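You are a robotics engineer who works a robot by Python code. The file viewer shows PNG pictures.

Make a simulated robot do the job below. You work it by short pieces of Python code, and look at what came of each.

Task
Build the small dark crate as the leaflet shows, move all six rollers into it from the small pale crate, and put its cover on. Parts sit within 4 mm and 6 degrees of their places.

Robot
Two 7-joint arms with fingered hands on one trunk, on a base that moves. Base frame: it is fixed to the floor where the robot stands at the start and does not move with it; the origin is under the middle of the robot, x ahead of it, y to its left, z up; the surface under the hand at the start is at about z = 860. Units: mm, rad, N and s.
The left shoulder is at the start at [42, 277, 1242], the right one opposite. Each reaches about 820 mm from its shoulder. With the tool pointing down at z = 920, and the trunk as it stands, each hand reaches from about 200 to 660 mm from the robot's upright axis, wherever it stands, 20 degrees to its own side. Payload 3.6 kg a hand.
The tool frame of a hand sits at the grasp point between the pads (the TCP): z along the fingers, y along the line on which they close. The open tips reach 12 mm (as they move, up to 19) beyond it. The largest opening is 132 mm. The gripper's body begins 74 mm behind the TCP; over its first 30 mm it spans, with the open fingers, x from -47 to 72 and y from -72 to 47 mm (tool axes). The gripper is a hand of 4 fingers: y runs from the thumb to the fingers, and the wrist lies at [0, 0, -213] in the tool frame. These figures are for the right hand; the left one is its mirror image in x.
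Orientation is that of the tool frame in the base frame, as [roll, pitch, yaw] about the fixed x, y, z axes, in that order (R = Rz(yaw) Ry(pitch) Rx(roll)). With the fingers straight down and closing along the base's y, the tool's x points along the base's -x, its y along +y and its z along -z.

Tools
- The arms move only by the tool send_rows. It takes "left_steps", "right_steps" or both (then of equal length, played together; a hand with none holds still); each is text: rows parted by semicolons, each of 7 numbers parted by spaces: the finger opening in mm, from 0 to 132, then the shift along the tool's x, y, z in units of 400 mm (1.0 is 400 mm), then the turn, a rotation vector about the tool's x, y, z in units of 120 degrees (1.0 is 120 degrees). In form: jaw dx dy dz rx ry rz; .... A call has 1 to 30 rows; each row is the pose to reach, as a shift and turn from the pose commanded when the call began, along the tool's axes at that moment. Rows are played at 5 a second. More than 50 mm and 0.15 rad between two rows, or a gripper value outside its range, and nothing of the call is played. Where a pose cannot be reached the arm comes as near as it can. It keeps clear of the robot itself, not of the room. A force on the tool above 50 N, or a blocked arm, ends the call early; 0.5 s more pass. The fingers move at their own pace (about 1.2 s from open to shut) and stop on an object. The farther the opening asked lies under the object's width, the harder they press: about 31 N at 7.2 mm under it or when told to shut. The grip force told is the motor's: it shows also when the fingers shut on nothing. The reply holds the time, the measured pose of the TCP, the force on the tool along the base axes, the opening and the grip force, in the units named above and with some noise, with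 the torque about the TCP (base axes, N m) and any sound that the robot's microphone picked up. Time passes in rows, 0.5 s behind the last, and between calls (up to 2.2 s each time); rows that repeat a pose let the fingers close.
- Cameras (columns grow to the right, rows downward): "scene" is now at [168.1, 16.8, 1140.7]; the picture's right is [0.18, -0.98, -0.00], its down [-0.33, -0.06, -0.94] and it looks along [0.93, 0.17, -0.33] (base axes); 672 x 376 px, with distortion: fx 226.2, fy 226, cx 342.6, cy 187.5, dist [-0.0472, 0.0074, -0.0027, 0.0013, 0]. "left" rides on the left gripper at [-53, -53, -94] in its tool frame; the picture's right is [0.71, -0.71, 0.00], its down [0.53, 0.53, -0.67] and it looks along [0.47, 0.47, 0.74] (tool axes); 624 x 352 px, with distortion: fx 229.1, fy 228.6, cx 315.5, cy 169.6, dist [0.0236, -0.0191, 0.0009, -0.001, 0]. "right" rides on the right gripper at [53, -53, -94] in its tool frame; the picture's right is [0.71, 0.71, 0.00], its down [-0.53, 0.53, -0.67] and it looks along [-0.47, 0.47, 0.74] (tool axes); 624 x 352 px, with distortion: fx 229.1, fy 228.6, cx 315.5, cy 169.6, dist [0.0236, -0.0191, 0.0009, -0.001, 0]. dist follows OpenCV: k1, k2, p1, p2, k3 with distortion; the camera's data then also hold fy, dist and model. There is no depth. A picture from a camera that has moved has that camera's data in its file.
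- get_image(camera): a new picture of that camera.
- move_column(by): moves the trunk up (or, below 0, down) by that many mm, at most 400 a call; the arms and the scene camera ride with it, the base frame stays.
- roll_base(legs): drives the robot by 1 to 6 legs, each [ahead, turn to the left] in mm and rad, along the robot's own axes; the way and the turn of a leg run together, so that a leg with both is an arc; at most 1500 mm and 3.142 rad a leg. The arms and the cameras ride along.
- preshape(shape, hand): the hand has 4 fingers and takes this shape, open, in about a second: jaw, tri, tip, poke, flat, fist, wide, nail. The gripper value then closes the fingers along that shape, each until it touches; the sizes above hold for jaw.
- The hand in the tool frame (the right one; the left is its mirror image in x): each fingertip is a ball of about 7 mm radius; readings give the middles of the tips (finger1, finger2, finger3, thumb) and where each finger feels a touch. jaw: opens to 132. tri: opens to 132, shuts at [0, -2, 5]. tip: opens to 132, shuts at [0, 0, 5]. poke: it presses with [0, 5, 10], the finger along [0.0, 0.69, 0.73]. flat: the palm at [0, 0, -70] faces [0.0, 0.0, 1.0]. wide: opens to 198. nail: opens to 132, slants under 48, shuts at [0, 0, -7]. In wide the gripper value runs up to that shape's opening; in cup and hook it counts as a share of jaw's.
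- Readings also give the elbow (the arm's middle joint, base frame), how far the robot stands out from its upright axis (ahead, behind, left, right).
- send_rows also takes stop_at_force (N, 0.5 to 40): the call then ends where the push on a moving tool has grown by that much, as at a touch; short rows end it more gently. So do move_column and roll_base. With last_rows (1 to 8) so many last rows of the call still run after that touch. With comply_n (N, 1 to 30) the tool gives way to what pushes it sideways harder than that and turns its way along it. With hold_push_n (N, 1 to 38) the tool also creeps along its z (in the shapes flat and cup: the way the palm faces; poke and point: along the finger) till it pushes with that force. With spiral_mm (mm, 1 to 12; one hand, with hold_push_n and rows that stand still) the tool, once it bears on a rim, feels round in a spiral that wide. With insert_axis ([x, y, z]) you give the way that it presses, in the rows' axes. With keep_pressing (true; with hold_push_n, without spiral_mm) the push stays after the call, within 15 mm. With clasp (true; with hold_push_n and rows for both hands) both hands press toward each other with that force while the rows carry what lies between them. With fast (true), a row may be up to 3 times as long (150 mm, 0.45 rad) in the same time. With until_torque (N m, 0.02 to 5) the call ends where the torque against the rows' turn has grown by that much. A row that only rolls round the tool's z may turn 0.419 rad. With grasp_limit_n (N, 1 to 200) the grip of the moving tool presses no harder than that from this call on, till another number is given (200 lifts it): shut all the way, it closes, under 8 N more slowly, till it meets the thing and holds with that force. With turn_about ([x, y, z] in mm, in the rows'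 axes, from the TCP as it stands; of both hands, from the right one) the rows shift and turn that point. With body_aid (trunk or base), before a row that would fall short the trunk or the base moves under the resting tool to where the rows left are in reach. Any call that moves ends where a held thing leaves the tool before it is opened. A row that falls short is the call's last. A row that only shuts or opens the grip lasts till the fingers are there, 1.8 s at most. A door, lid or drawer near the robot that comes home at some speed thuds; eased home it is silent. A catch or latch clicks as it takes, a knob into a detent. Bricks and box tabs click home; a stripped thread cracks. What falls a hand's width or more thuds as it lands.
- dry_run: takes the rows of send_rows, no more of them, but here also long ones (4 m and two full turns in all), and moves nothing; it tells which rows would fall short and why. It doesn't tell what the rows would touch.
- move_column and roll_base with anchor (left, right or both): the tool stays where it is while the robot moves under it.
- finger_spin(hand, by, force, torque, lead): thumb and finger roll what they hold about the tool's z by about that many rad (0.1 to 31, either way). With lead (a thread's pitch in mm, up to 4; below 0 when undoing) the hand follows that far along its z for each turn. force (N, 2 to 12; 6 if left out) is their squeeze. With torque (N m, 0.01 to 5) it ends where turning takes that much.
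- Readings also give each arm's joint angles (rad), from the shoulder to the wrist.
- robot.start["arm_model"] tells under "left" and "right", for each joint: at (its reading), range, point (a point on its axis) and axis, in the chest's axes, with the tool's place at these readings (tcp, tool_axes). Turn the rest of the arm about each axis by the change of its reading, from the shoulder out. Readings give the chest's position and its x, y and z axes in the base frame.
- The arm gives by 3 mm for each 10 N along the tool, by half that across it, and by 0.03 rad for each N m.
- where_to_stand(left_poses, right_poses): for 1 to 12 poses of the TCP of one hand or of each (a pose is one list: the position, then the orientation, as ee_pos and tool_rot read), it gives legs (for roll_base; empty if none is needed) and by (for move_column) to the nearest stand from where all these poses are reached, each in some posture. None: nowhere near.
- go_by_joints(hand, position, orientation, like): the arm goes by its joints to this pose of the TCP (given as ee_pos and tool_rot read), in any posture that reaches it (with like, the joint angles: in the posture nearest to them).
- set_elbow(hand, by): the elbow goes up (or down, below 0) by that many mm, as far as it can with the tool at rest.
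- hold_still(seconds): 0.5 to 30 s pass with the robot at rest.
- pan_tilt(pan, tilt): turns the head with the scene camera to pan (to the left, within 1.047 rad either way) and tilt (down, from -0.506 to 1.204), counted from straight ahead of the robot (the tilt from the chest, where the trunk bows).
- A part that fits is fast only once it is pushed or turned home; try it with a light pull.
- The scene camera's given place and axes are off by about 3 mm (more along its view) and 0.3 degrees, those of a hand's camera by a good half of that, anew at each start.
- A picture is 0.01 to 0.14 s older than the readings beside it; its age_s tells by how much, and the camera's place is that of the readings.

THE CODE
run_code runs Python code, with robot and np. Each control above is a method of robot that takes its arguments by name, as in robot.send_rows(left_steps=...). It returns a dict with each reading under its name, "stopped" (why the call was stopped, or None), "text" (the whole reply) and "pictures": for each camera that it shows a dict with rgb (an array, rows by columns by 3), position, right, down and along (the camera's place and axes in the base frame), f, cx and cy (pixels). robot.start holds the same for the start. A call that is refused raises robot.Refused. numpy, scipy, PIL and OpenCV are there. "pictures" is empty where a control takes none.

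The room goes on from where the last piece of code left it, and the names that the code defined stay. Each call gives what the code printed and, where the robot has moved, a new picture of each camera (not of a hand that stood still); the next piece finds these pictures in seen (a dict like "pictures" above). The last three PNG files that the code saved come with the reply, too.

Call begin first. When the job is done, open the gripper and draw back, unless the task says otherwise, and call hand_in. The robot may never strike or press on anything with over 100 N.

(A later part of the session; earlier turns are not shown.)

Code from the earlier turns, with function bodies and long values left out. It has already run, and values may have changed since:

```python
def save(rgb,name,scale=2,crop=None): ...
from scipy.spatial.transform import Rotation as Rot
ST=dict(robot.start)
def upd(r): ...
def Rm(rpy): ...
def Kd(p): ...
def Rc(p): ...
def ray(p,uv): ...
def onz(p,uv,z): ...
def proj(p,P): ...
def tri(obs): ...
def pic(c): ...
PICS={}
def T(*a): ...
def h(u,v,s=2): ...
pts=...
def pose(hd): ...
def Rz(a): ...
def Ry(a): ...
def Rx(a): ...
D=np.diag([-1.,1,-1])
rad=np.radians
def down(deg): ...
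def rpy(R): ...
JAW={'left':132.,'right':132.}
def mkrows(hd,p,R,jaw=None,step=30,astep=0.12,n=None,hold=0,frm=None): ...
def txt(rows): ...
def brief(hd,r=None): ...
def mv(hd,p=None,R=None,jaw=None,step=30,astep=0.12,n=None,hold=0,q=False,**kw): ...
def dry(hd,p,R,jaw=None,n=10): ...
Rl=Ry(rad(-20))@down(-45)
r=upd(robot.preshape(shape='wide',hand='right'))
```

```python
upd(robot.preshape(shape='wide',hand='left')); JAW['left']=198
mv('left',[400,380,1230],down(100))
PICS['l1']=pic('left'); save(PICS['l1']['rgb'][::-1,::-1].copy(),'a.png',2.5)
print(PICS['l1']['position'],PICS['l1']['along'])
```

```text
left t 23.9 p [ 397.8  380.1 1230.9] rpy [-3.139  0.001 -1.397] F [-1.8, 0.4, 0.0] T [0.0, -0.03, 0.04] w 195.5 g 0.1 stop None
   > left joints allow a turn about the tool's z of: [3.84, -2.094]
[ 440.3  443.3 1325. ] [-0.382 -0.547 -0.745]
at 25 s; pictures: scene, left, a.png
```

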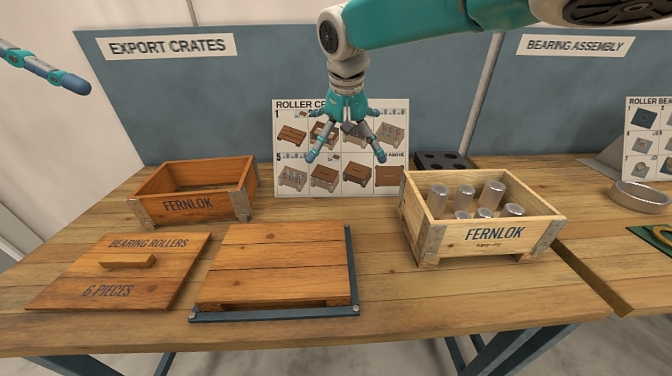

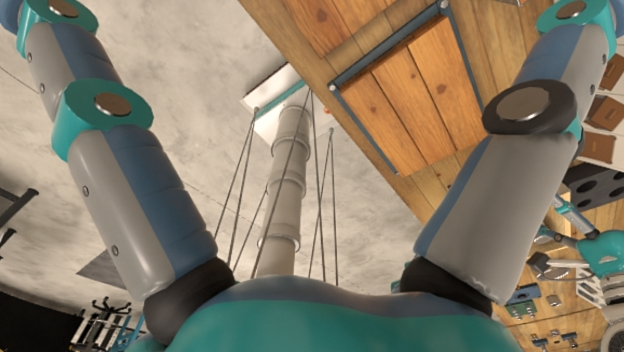

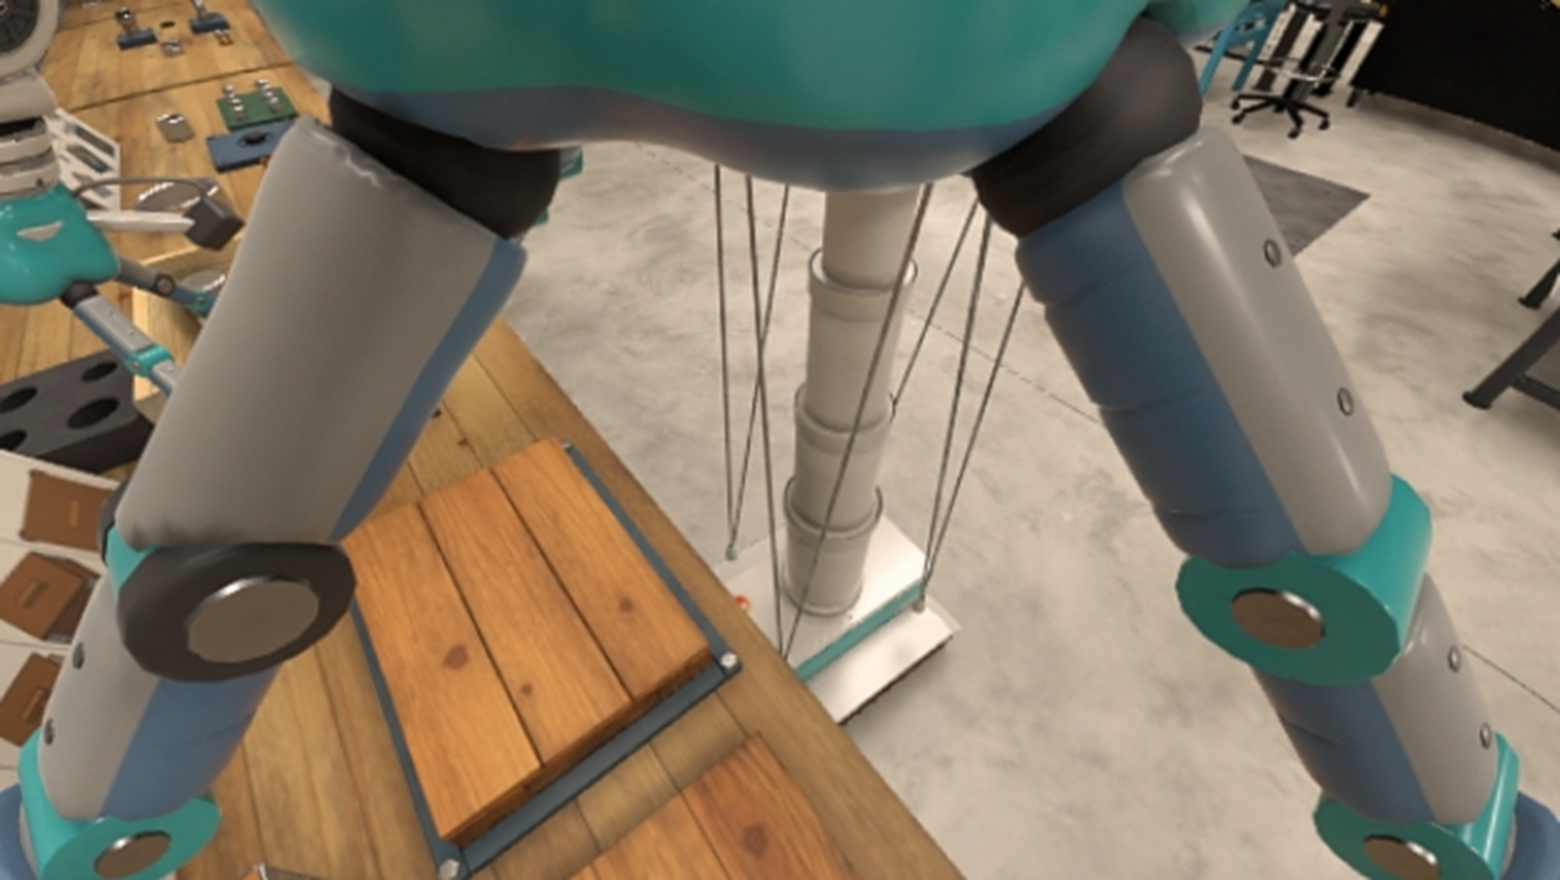

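```python
def hf(u,v,s=2.5): 
    a=h(u,v,s); return (623-a[0],351-a[1])
def plane(p,a,b):
    v=ray(p,[a,b]); n=np.cross(v[0],v[1]); n/=np.linalg.norm(n); return n,n@p['position']
def atz(pl1,pl2,z):
    return np.linalg.solve(np.array([pl1[0],pl2[0],[0,0,1]]),[pl1[1],pl2[1],z])
A1=plane(PICS['s5'],h(636,523),h(100,672)); A2=plane(PICS['l1'],hf(788,655),hf(928,185))
B1=plane(PICS['s5'],h(636,523),h(1200,672)); B2=plane(PICS['l1'],hf(780,640),hf(748,178))
for z in [300,600,860,1100]: print(z,atz(A1,A2,z),atz(B1,B2,z))
print('base front',onz(PICS['s5'],[h(596,500),h(777,500)],50),onz(PICS['s5'],[h(636,500),h(740,500)],250))
print('legs',onz(PICS['s5'],[h(430,462),h(855,437),h(897,434)],0))
```

```text
300 [175.439 117.728 300.   ] [184.18  112.218 300.   ]
600 [146.963 131.152 600.   ] [160.768  51.087 600.   ]
860 [122.284 142.787 860.   ] [140.477  -1.892 860.   ]
1100 [  99.503  153.527 1100.   ] [ 121.747  -50.797 1100.   ]
base front [[ 250.093  230.877   50.   ]
 [ 250.17  -234.629   50.   ]] [[ 230.739  106.33   250.   ]
 [ 230.752 -116.061  250.   ]]
legs [[ 353.316  714.462    0.   ]
 [ 426.689 -477.069    0.   ]
 [ 434.438 -598.575    0.   ]]
at 25 s; pictures: none, as the robot has not moved
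```

```python
mv('right',[560,-100,1200],Rl)
r=upd(robot.roll_base(legs=[[120,0]])); print(r['text'])
r=upd(robot.move_column(by=-60)); brief('right',r); brief('left')
mv('right',[700,-60,1110],Rl)
```

```text
right t 29.1 p [ 557.9  -98.8 1200.5] rpy [2.89  0.246 2.32 ] F [-0.3, -0.2, 0.2] T [0.02, 0.03, -0.01] w 191.6 g 0.0 stop None
   > right joints allow a turn about the tool's z of: [3.316, -3.491]
time: 31.2
left_ee_pos: [513.8, 380.5, 1232.1]
left_tool_rot: [-3.137, -0.001, -1.397]
left_force: [-0.2, 0.2, 0.4]
left_wrist_torque: [0.03, 0.0, -0.01]
left_width: 195.7
left_grasp_force: 0.0
left_shape: wide
left_fingertips: [[-104.0, -0.9, -18.0], [-0.4, 103.9, -17.8], [103.7, -1.1, -17.7], [0.3, -105.2, -19.4]]
left_joint angles: [1.234, 1.515, -1.175, 2.007, -1.428, 1.48, 0.942]
left_elbow: [283.5, 561.9, 1467.2]
right_ee_pos: [673.6, -99.4, 1202.2]
right_tool_rot: [2.888, 0.248, 2.32]
right_force: [-1.0, 0.4, 0.1]
right_wrist_torque: [0.01, -0.02, 0.0]
right_width: 191.6
right_grasp_force: 0.1
right_shape: wide
right_fingertips: [[102.0, 0.2, -15.2], [-0.7, 102.0, -14.7], [-102.2, -0.4, -15.3], [0.5, -98.7, -13.4]]
right_joint angles: [1.354, 0.576, -1.134, 1.501, 1.124, -1.508, 0.379]
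right_elbow: [461.9, -353.8, 1383.5]
trunk travel left (down, up): [-678.0, -2.0]
robot x, y, heading: [117.0, -1.1, -0.004]
stands out: [629.0, 256.0, 631.0, 416.0]
chest position: [117.1, 0.6, 1401.5]
chest axes: [[1.0, -0.001, 0.001], [0.001, 1.0, 0.0], [-0.001, 0.0, 1.0]]
head pan, tilt: [0.0, 0.6]
right t 32.8 p [ 673.6 -100.5 1140.1] rpy [2.889 0.247 2.318] F [-1.1, -0.8, -0.7] T [0.04, -0.01, -0.01] w 191.6 g 0.0 stop None
left t 32.8 p [ 514.6  379.7 1171.4] rpy [-3.139  0.001 -1.399] F [-0.1, -0.1, -0.1] T [-0.02, -0.01, -0.05] w 195.7 g 0.0 stop None
right t 33.9 p [ 700.1  -55.2 1110.2] rpy [2.89  0.247 2.327] F [0.1, -0.6, -0.7] T [0.03, -0.02, 0.0] w 191.6 g 0.1 stop None
   > right joints allow a turn about the tool's z of: [3.316, -3.316]
at 34 s; pictures: scene, right, left
```

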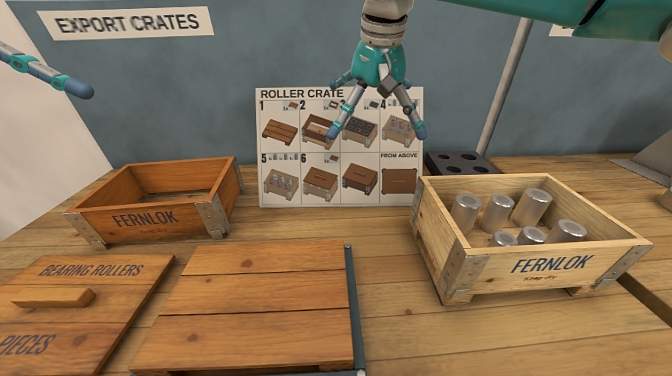

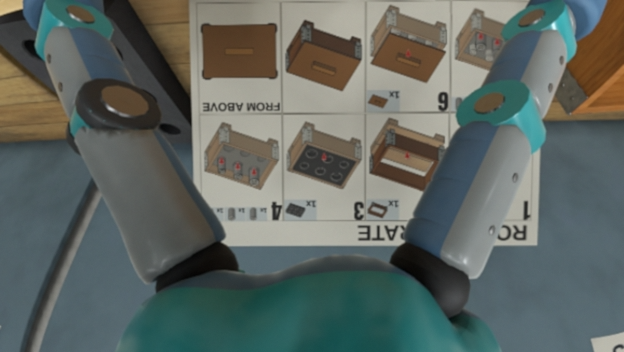

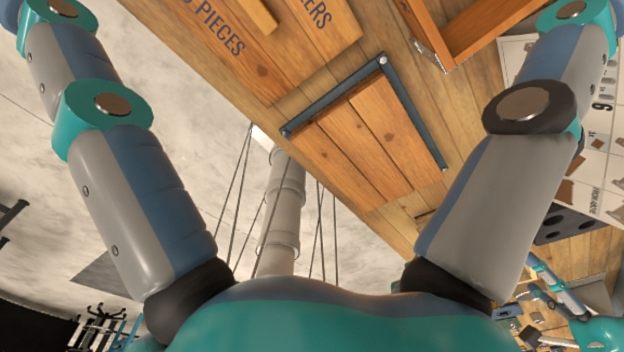

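```python
mv('right',[760,-85,1075],Rl,step=20,stop_at_force=4)
def avgpic(c,n=4):
    ps=[pic(c) for i in range(n)]
    p=dict(ps[-1]); p['rgb']=np.mean([q['rgb'] for q in ps],0).round().astype(np.uint8)
    for k in ['position','right','down','along']: p[k]=np.mean([q[k] for q in ps],0)
    U,S_,Vt=np.linalg.svd(Rc(p)); R=U@Vt; p['right'],p['down'],p['along']=R.T
    p['_pos']=np.array([q['position'] for q in ps])
    return p
PICS['r2']=avgpic('right'); print(PICS['r2']['_pos'])
save(PICS['r2']['rgb'][::-1,::-1].copy(),'a.png',5,(170,90,470,290))
mv('right',[690,-20,1075],Rl,step=20)
mv('right',[700,150,1000],Rl,step=20,stop_at_force=4) if False else None
```

```text
right t 39.6 p [ 760.5  -87.3 1075.1] rpy [2.888 0.245 2.325] F [-0.3, -0.7, 1.4] T [0.0, 0.01, 0.0] w 191.6 g 0.0 stop None
   > right joints allow a turn about the tool's z of: [3.316, -2.967]
[[ 656.8  -87.4 1134.4]
 [ 656.7  -87.4 1134.4]
 [ 656.8  -87.4 1134.4]
 [ 656.8  -87.5 1134.4]]
right t 43.5 p [ 690.8  -21.9 1074.7] rpy [2.888 0.247 2.325] F [0.3, -0.6, -0.7] T [0.03, -0.04, 0.01] w 191.6 g 0.2 stop None
   > right joints allow a turn about the tool's z of: [3.142, -3.316]
at 44 s; pictures: scene, right, a.png
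```

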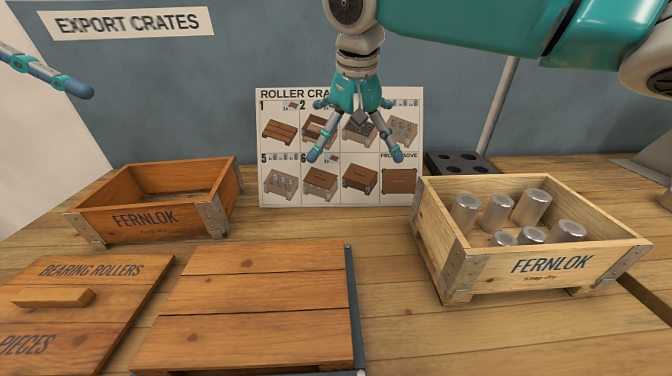

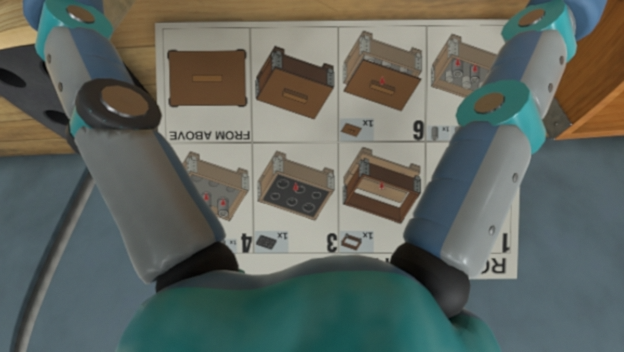

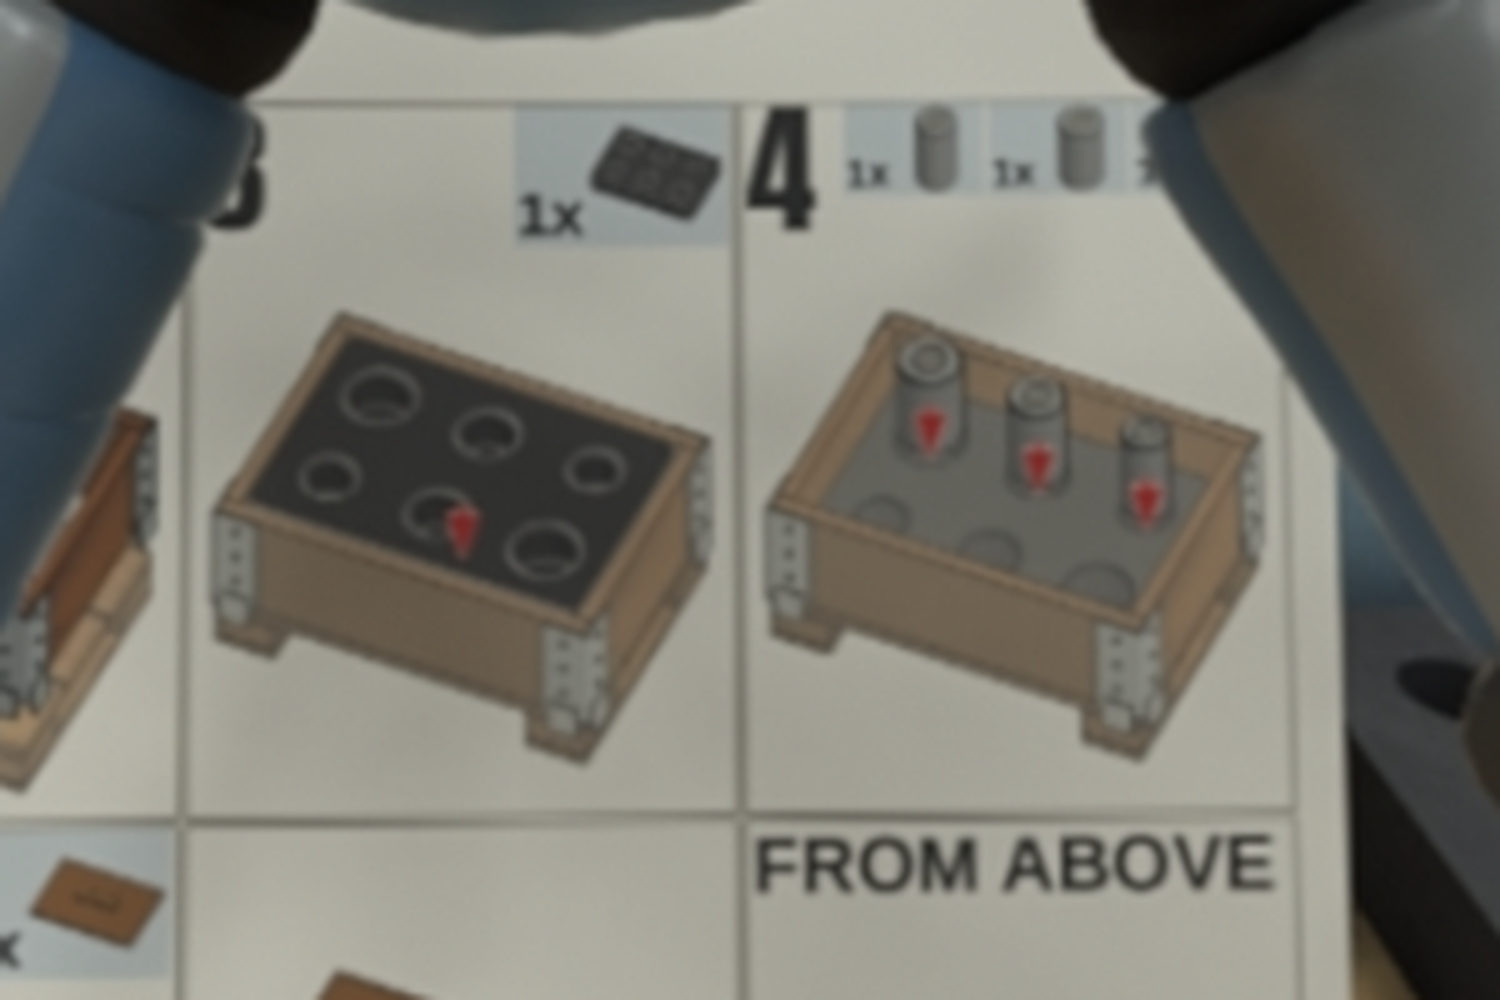

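```python
R2=Rz(rad(25))@Ry(rad(-5))@down(-45)
mv('right',[690,110,1010],R2,step=20,stop_at_force=4)
PICS['r3']=avgpic('right',3)
save(PICS['r3']['rgb'][::-1,::-1].copy(),'a.png',4,(150,60,490,330))
mv('right',[600,-50,1200],Rl)
Rv=Ry(rad(20))@down(-45)
dry('right',[580,-300,1150],Rv)
```

```text
right t 49.5 p [ 689.3   48.7 1039.1] rpy [3.004 0.147 2.581] F [0.1, -0.1, 0.6] T [-0.03, 0.0, 0.03] w 191.6 g 0.0 stop None
   > right hand out of reach, approached as far as the arm can: row 5 (row 5: the arm would meet the robot's body; short by 11.0 mm and 0.035 rad)
   > right joints allow a turn about the tool's z of: [0.698, -2.793]
right t 53.8 p [ 602.5  -47.5 1201.6] rpy [2.889 0.251 2.325] F [-0.5, -0.2, -0.7] T [0.02, 0.05, -0.03] w 191.6 g 0.1 stop None
   > right joints allow a turn about the tool's z of: [2.443, -3.665]
every row is in reach
right fingertips at the last pose, as now bent (base frame): [[516.0, -228.0, 1187.0], [652.0, -227.0, 1138.0], [652.0, -371.0, 1137.0], [518.0, -370.0, 1184.0]]
at 54 s; pictures: scene, right, a.png
```

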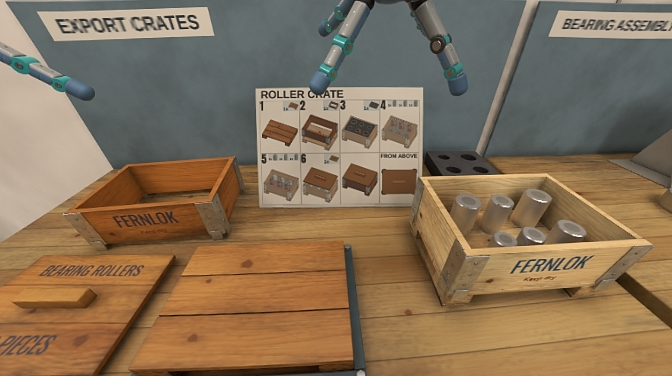

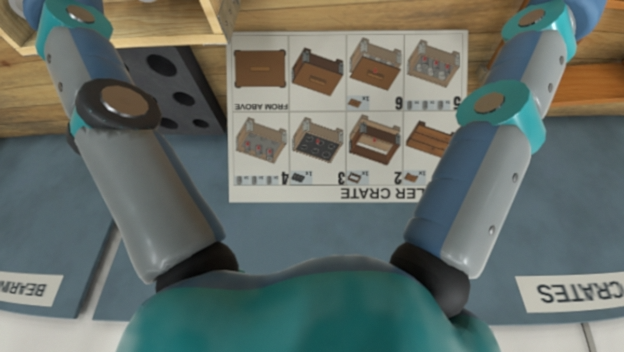

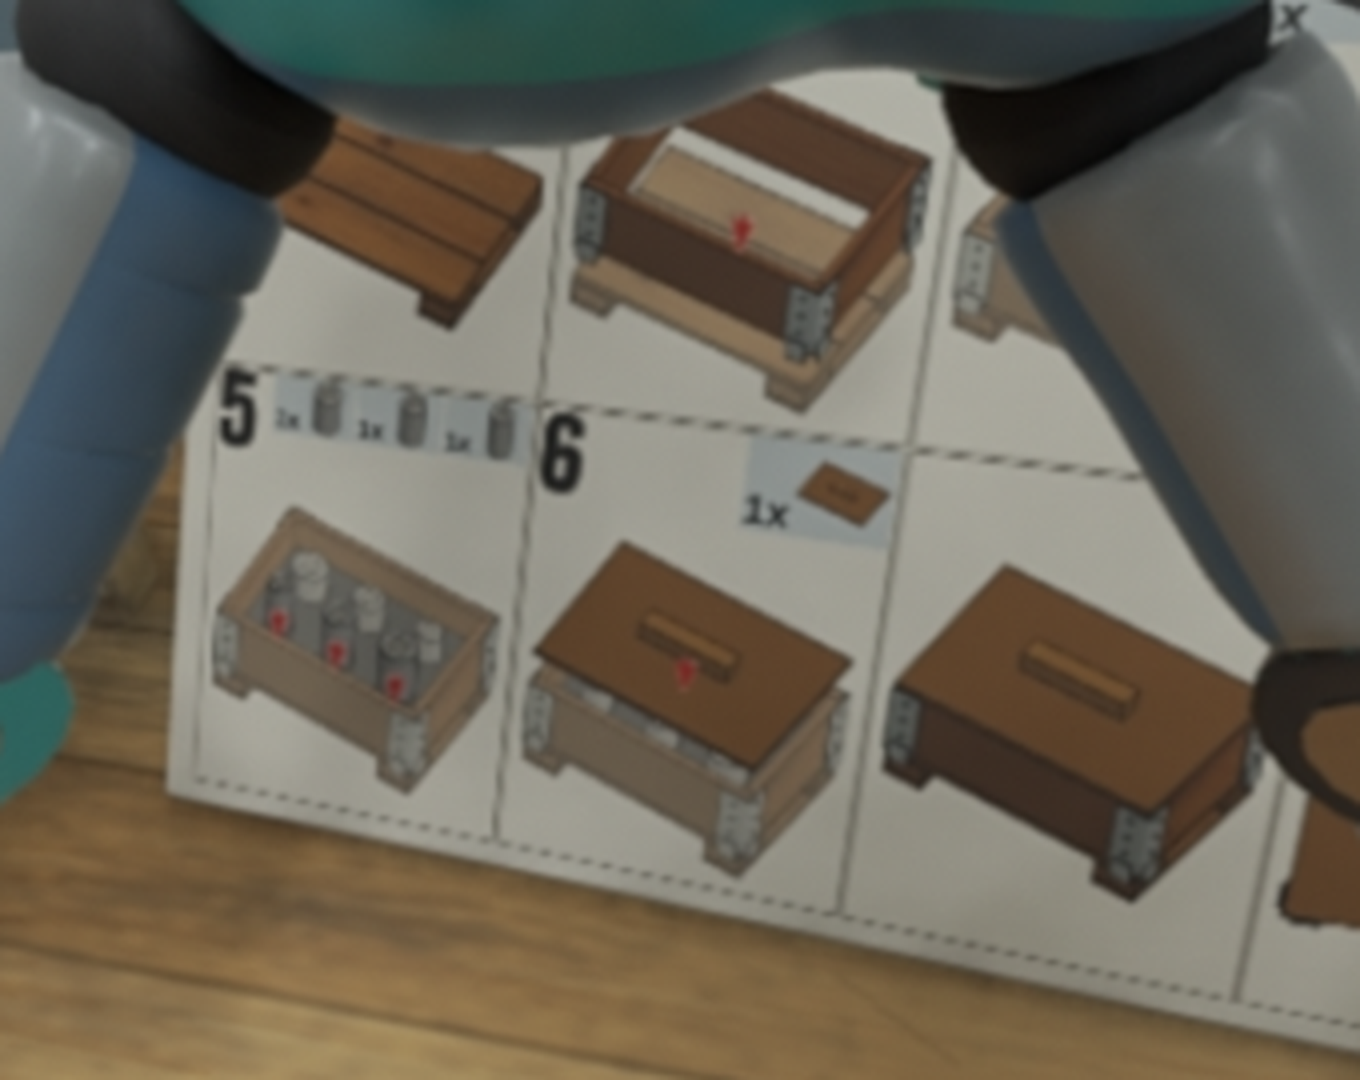

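```python
mv('right',[560,-300,1150],Rv)
PICS['r4']=avgpic('right',3)
save(PICS['r4']['rgb'][::-1,::-1].copy(),'a.png',2.5)
mv('right',[720,-360,1130],down(-45))
PICS['r5']=avgpic('right',3)
save(PICS['r5']['rgb'][::-1,::-1].copy(),'b.png',2.5)
```

```text
right t 59.3 p [ 560.5 -298.6 1145.5] rpy [-2.893 -0.25   2.33 ] F [-0.1, 0.1, 0.6] T [0.02, 0.0, 0.0] w 191.6 g 0.0 stop None
   > right joints allow a turn about the tool's z of: [3.142, -2.967]
right t 63.6 p [ 718.5 -359.3 1132.3] rpy [-3.136 -0.003  2.35 ] F [0.2, -0.5, -0.1] T [0.02, 0.0, -0.01] w 191.6 g 0.0 stop None
   > right joints allow a turn about the tool's z of: [3.491, -2.443]
at 65 s; pictures: scene, right, a.png, b.png
```

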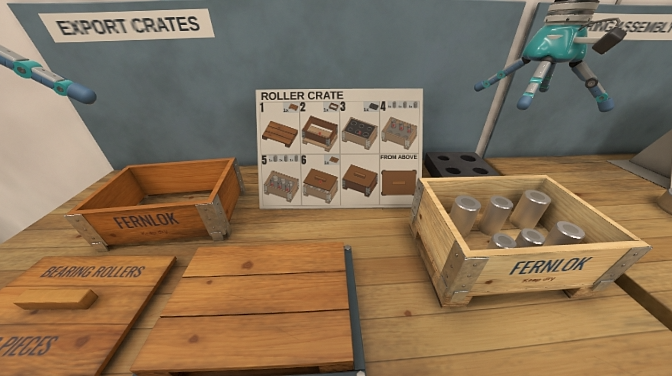

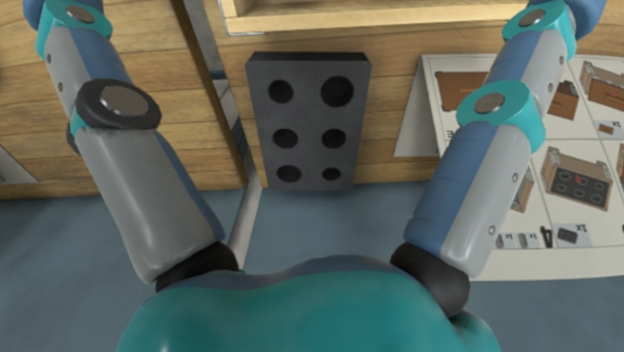

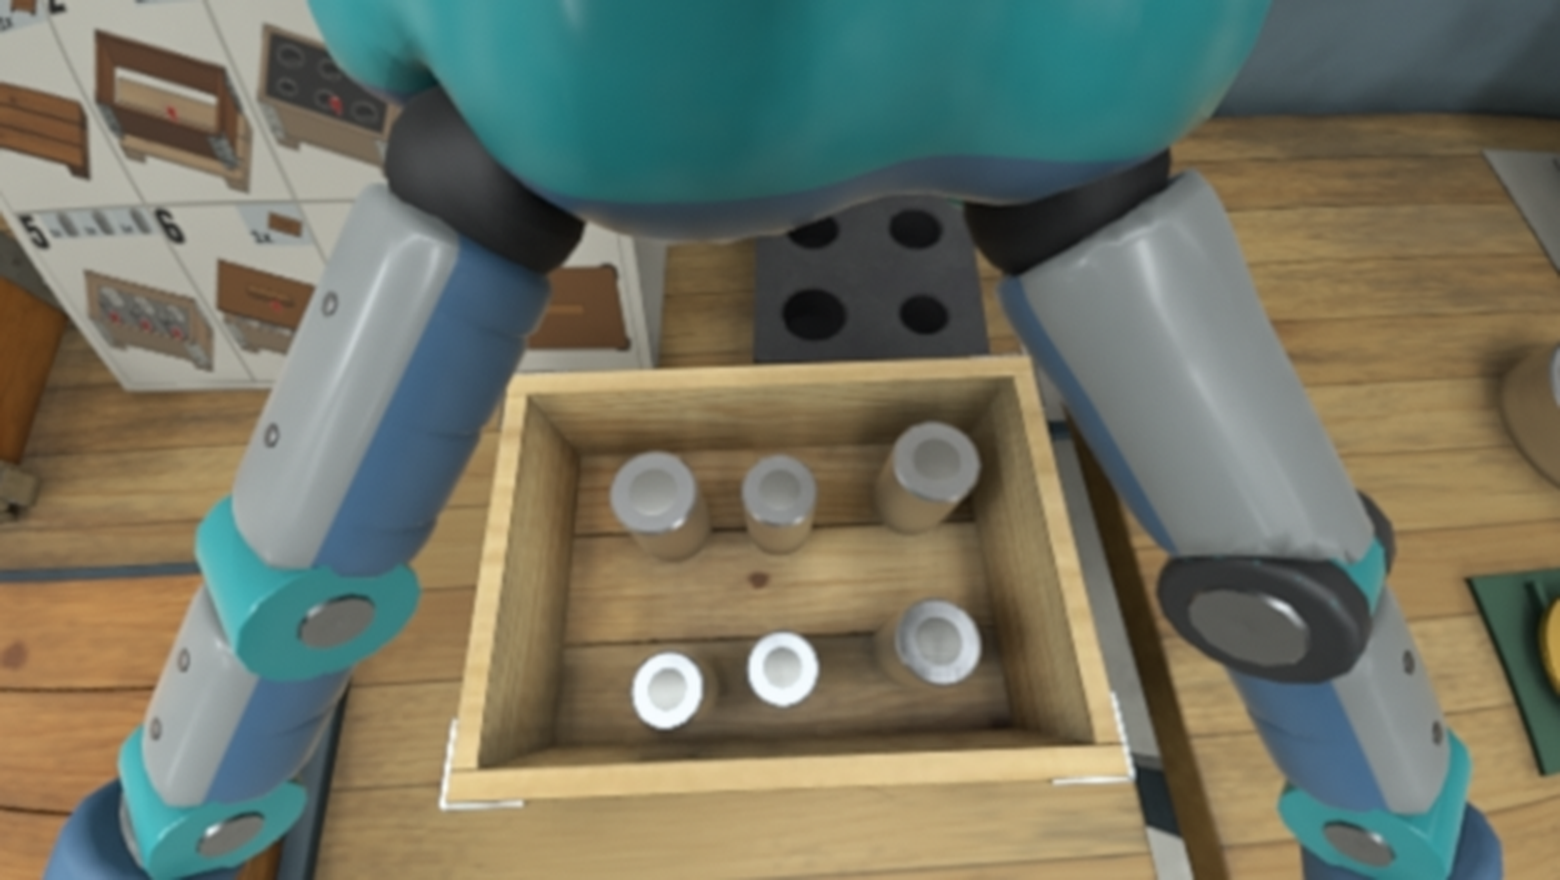

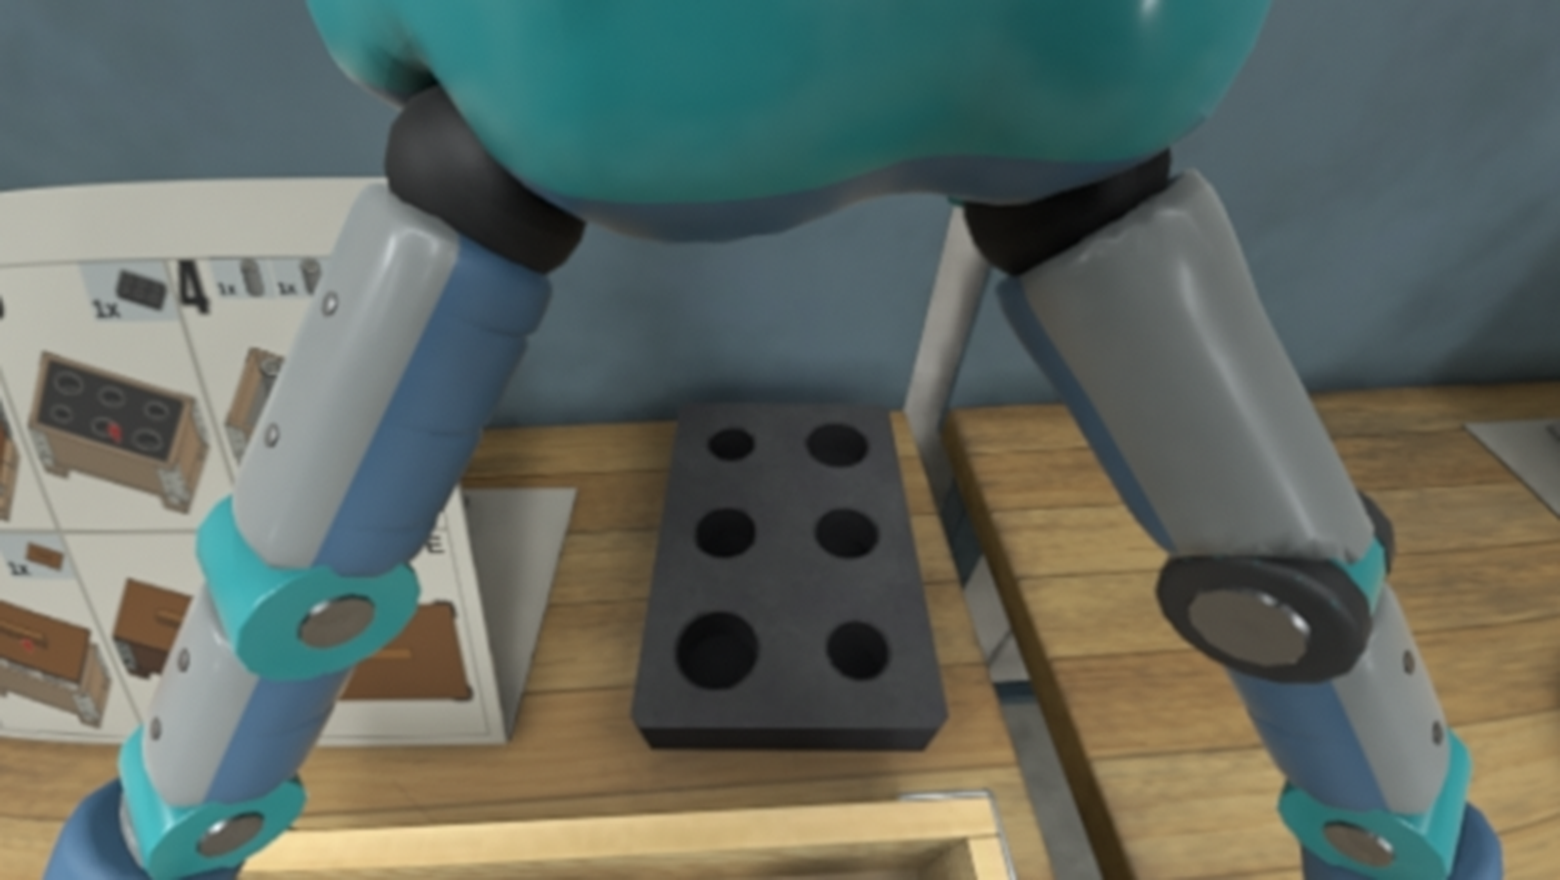

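```python
CAMP={'right':np.array([53,-53,-94.]),'left':np.array([-53,-53,-94.])}
def viewpose(hd,tgt,dist,az,tilt=0,off=10):
    # az: heading of the view (deg), tilt>0: camera looks more downward
    R0=down(-45) if hd=='right' else down(-135)
    R=Rz(rad(az))@Ry(rad(tilt))@R0
    a=rad(42-tilt-off); v=Rz(rad(az))@np.array([np.sin(a),0,-np.cos(a)])
    cam=np.array(tgt,float)-dist*v
    return cam-R@CAMP[hd],R
def shot(hd,name,n=2):
    p=avgpic(hd,n); p['cam']=hd; p['shape']=ST[hd+'_shape']; p['w']=ST[hd+'_width']; p['tcp']=pose(hd); PICS[name]=p; return p
def sheet(names,fn,scale=1.25,flip=True):
    ims=[PICS[k]['rgb'][::-1,::-1] if flip and PICS[k]['rgb'].shape[0]==352 else PICS[k]['rgb'][:352,:624] for k in names]
    if len(ims)%2: ims.append(np.zeros_like(ims[0]))
    save(np.vstack([np.hstack(ims[i:i+2]) for i in range(0,len(ims),2)]),fn,scale)
for k,p in PICS.items():
    p['cam']={'s':'scene','r':'right','l':'left'}[k[0]]; p['shape']='wide' if k not in('r0','l0') else 'jaw'
mv('left',[520,560,1200],down(0),q=True)
C=[482,133,902]
names=[]
for i,(az,t,d) in enumerate([(90,10,340),(130,10,340),(50,25,360),(90,-10,380)]):
    p,R=viewpose('right',C,d,az,t); print(p)
    mv('right',p,R,hold=2); shot('right','rp%d'%i); names.append('rp%d'%i)
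sheet(names,'a.png')
```

```text
[ 482.      63.125 1111.655]
right t 74.8 p [ 481.1   61.1 1106.2] rpy [-3.01  -0.121 -2.359] F [0.3, -0.4, 0.4] T [0.0, -0.01, 0.01] w 191.6 g 0.0 stop None
   > right joints allow a turn about the tool's z of: [3.84, -2.094]
[ 526.915   79.473 1111.655]
right t 78.4 p [ 527.4   78.8 1115.6] rpy [-3.022 -0.122 -1.66 ] F [0.9, -0.4, 0.8] T [0.02, -0.03, 0.0] w 191.6 g 0.0 stop None
   > right joints allow a turn about the tool's z of: [4.712, -1.396]
[ 471.929  120.997 1142.447]
right t 80.7 p [ 512.2   90.1 1121. ] rpy [-3.    -0.19  -2.018] F [-0.5, -0.1, -0.2] T [-0.01, -0.01, 0.02] w 191.6 g 0.0 stop None
   > right hand out of reach, approached as far as the arm can: row 4 (row 4: the arm would meet the robot's body; short by 6.0 mm and 0.122 rad)
   > right joints allow a turn about the tool's z of: [4.014, 0.0]
[ 482.     -31.132 1104.839]
right t 83.3 p [ 481.6  -31.3 1104.7] rpy [ 3.019  0.125 -2.36 ] F [-0.4, 0.6, 0.9] T [-0.05, 0.0, -0.02] w 191.6 g 0.1 stop None
   > right joints allow a turn about the tool's z of: [4.014, -2.094]
at 84 s; pictures: scene, right, left, a.png
```

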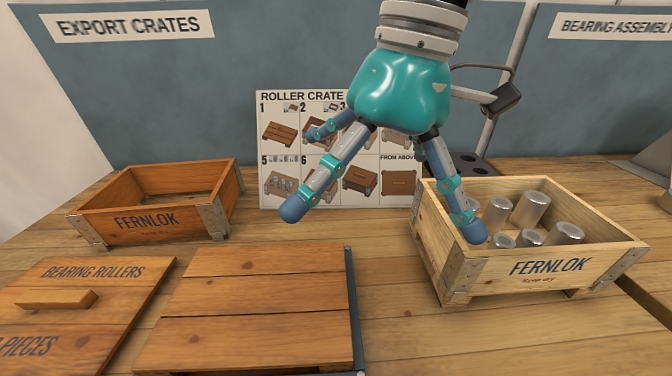

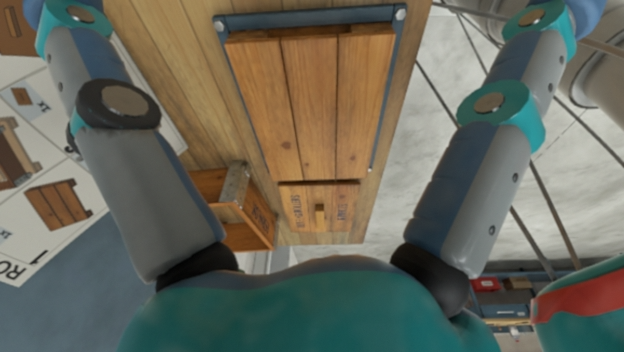

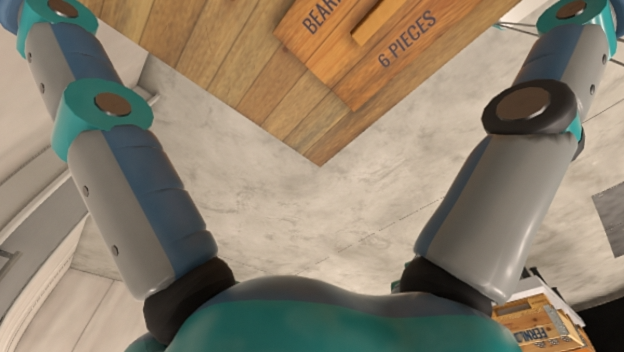

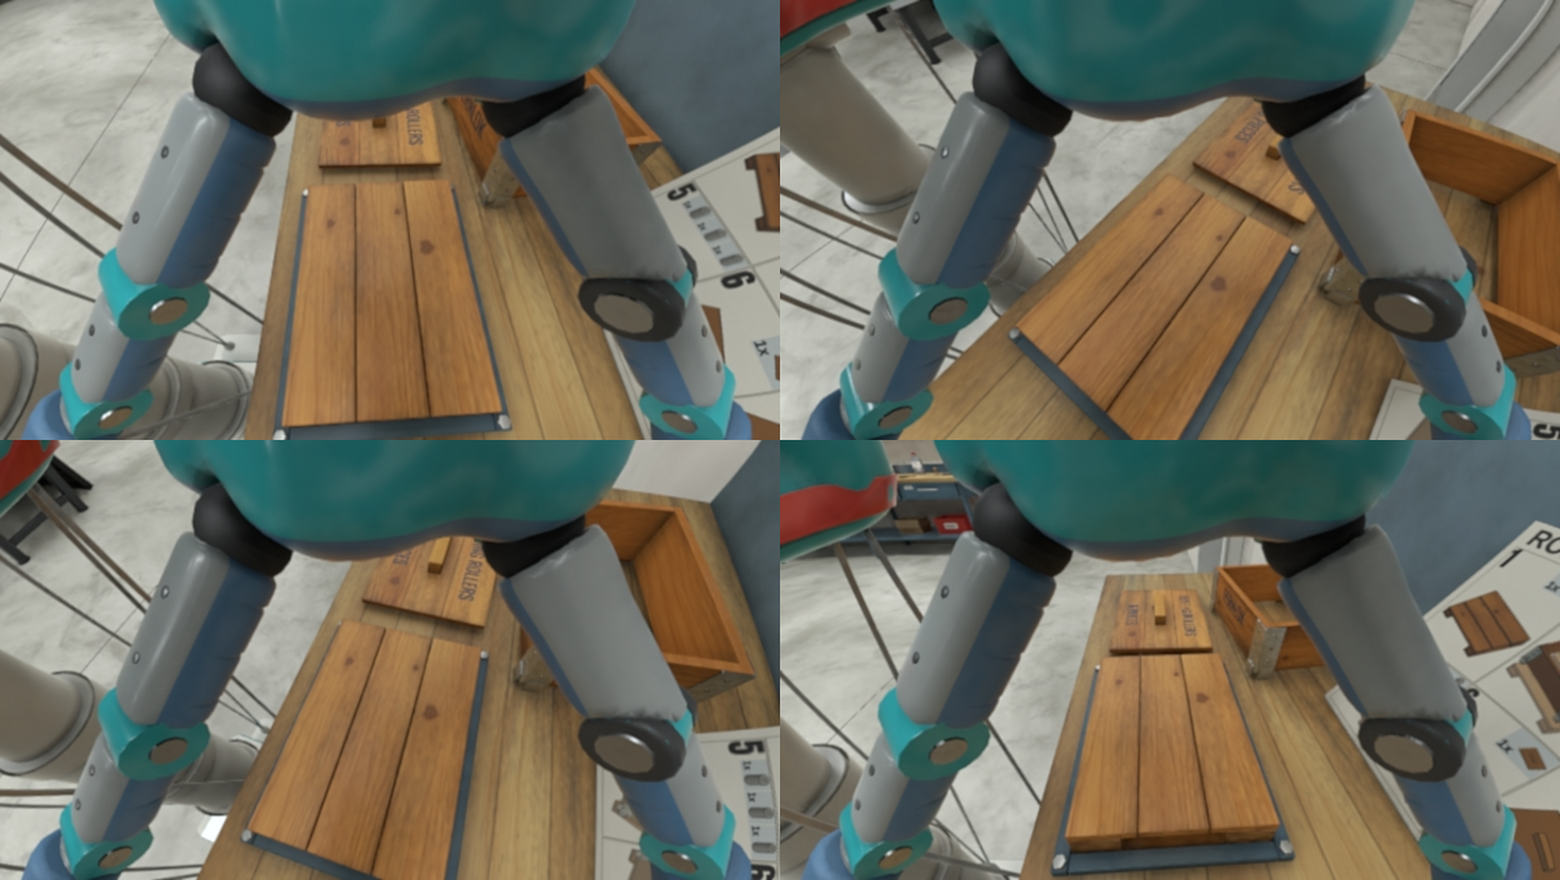

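```python
def settle(t=0.5): return upd(robot.hold_still(seconds=t))
def go(hd,p=None,R=None,jaw=None,fine=True,tol=0.6,**kw):
    p0,R0=pose(hd); p=p0 if p is None else np.array(p,float); R=R0 if R is None else R
    r=mv(hd,p,R,jaw,hold=2,q=True,**kw)
    if r['stopped'] or 'out of reach' in r['text']:
        if not r['stopped']: brief(hd,r)
        return False
    if fine:
        for i in range(3):
            settle(); p1,R1=pose(hd)
            if np.linalg.norm(p1-p)<tol and Rot.from_matrix(R1.T@R).magnitude()<0.004: break
            r=mv(hd,p,R,hold=2,q=True)
            if 'out of reach' in r['text']: break
    return True
go('right',[520,-250,1200],down(0),fine=False); settle(); brief('right')
names=[]
for i,(tg,az,t,d) in enumerate([(C,-90,10,340),(C,-130,10,340),(C,-90,-10,380),([715,415,930],0,10,380),([715,415,930],-50,10,370),([715,415,930],-90,10,370),([715,415,930],40,10,370),([465,475,880],-90,10,340)]):
    p,R=viewpose('left',tg,d,az,t); 
    ok=go('left',p,R,fine=False); settle(); print(p,pose('left')[0],ok); shot('left','lp%d'%i); names.append('lp%d'%i)
sheet(names[:4],'a.png');sheet(names[4:],'b.png')
```

```text
right t 89.8 p [ 520.5 -252.  1202.2] rpy [-3.14  -0.003  3.139] F [0.2, -0.1, 0.2] T [-0.01, -0.02, -0.04] w 191.6 g 0.1 stop None
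[ 482.     202.875 1111.655] [ 483.1  201.4 1111.5] True
[ 526.915  186.527 1111.655] [ 526.5  186.8 1111.3] True
[ 482.     297.132 1104.839] [ 482.3  297.4 1105.4] True
[ 630.141  415.    1176.742] [ 628.9  414.8 1174.9] True
[ 662.862  477.136 1167.471] [ 664.9  477.6 1168. ] True
[ 715.     496.113 1167.471] [ 714.8  494.6 1169.9] True
left t 122.7 p [ 654.6  368.8 1165.5] rpy [-3.023  0.125  1.443] F [-0.7, 0.2, 0.1] T [0.0, 0.01, 0.02] w 195.7 g 0.0 stop None
   > left hand out of reach, approached as far as the arm can: row 19 (row 19: joint 3, 7 at its end (1 is at the shoulder); short by 4.0 mm and 0.052 rad)
   > left joints allow a turn about the tool's z of: [6.283, 0.0]
[ 652.864  362.862 1167.471] [ 652.8  367.9 1164.6] False
[ 465.     544.875 1089.655] [ 466.7  542.3 1089.1] True
at 131 s; pictures: scene, right, left, a.png, b.png
```

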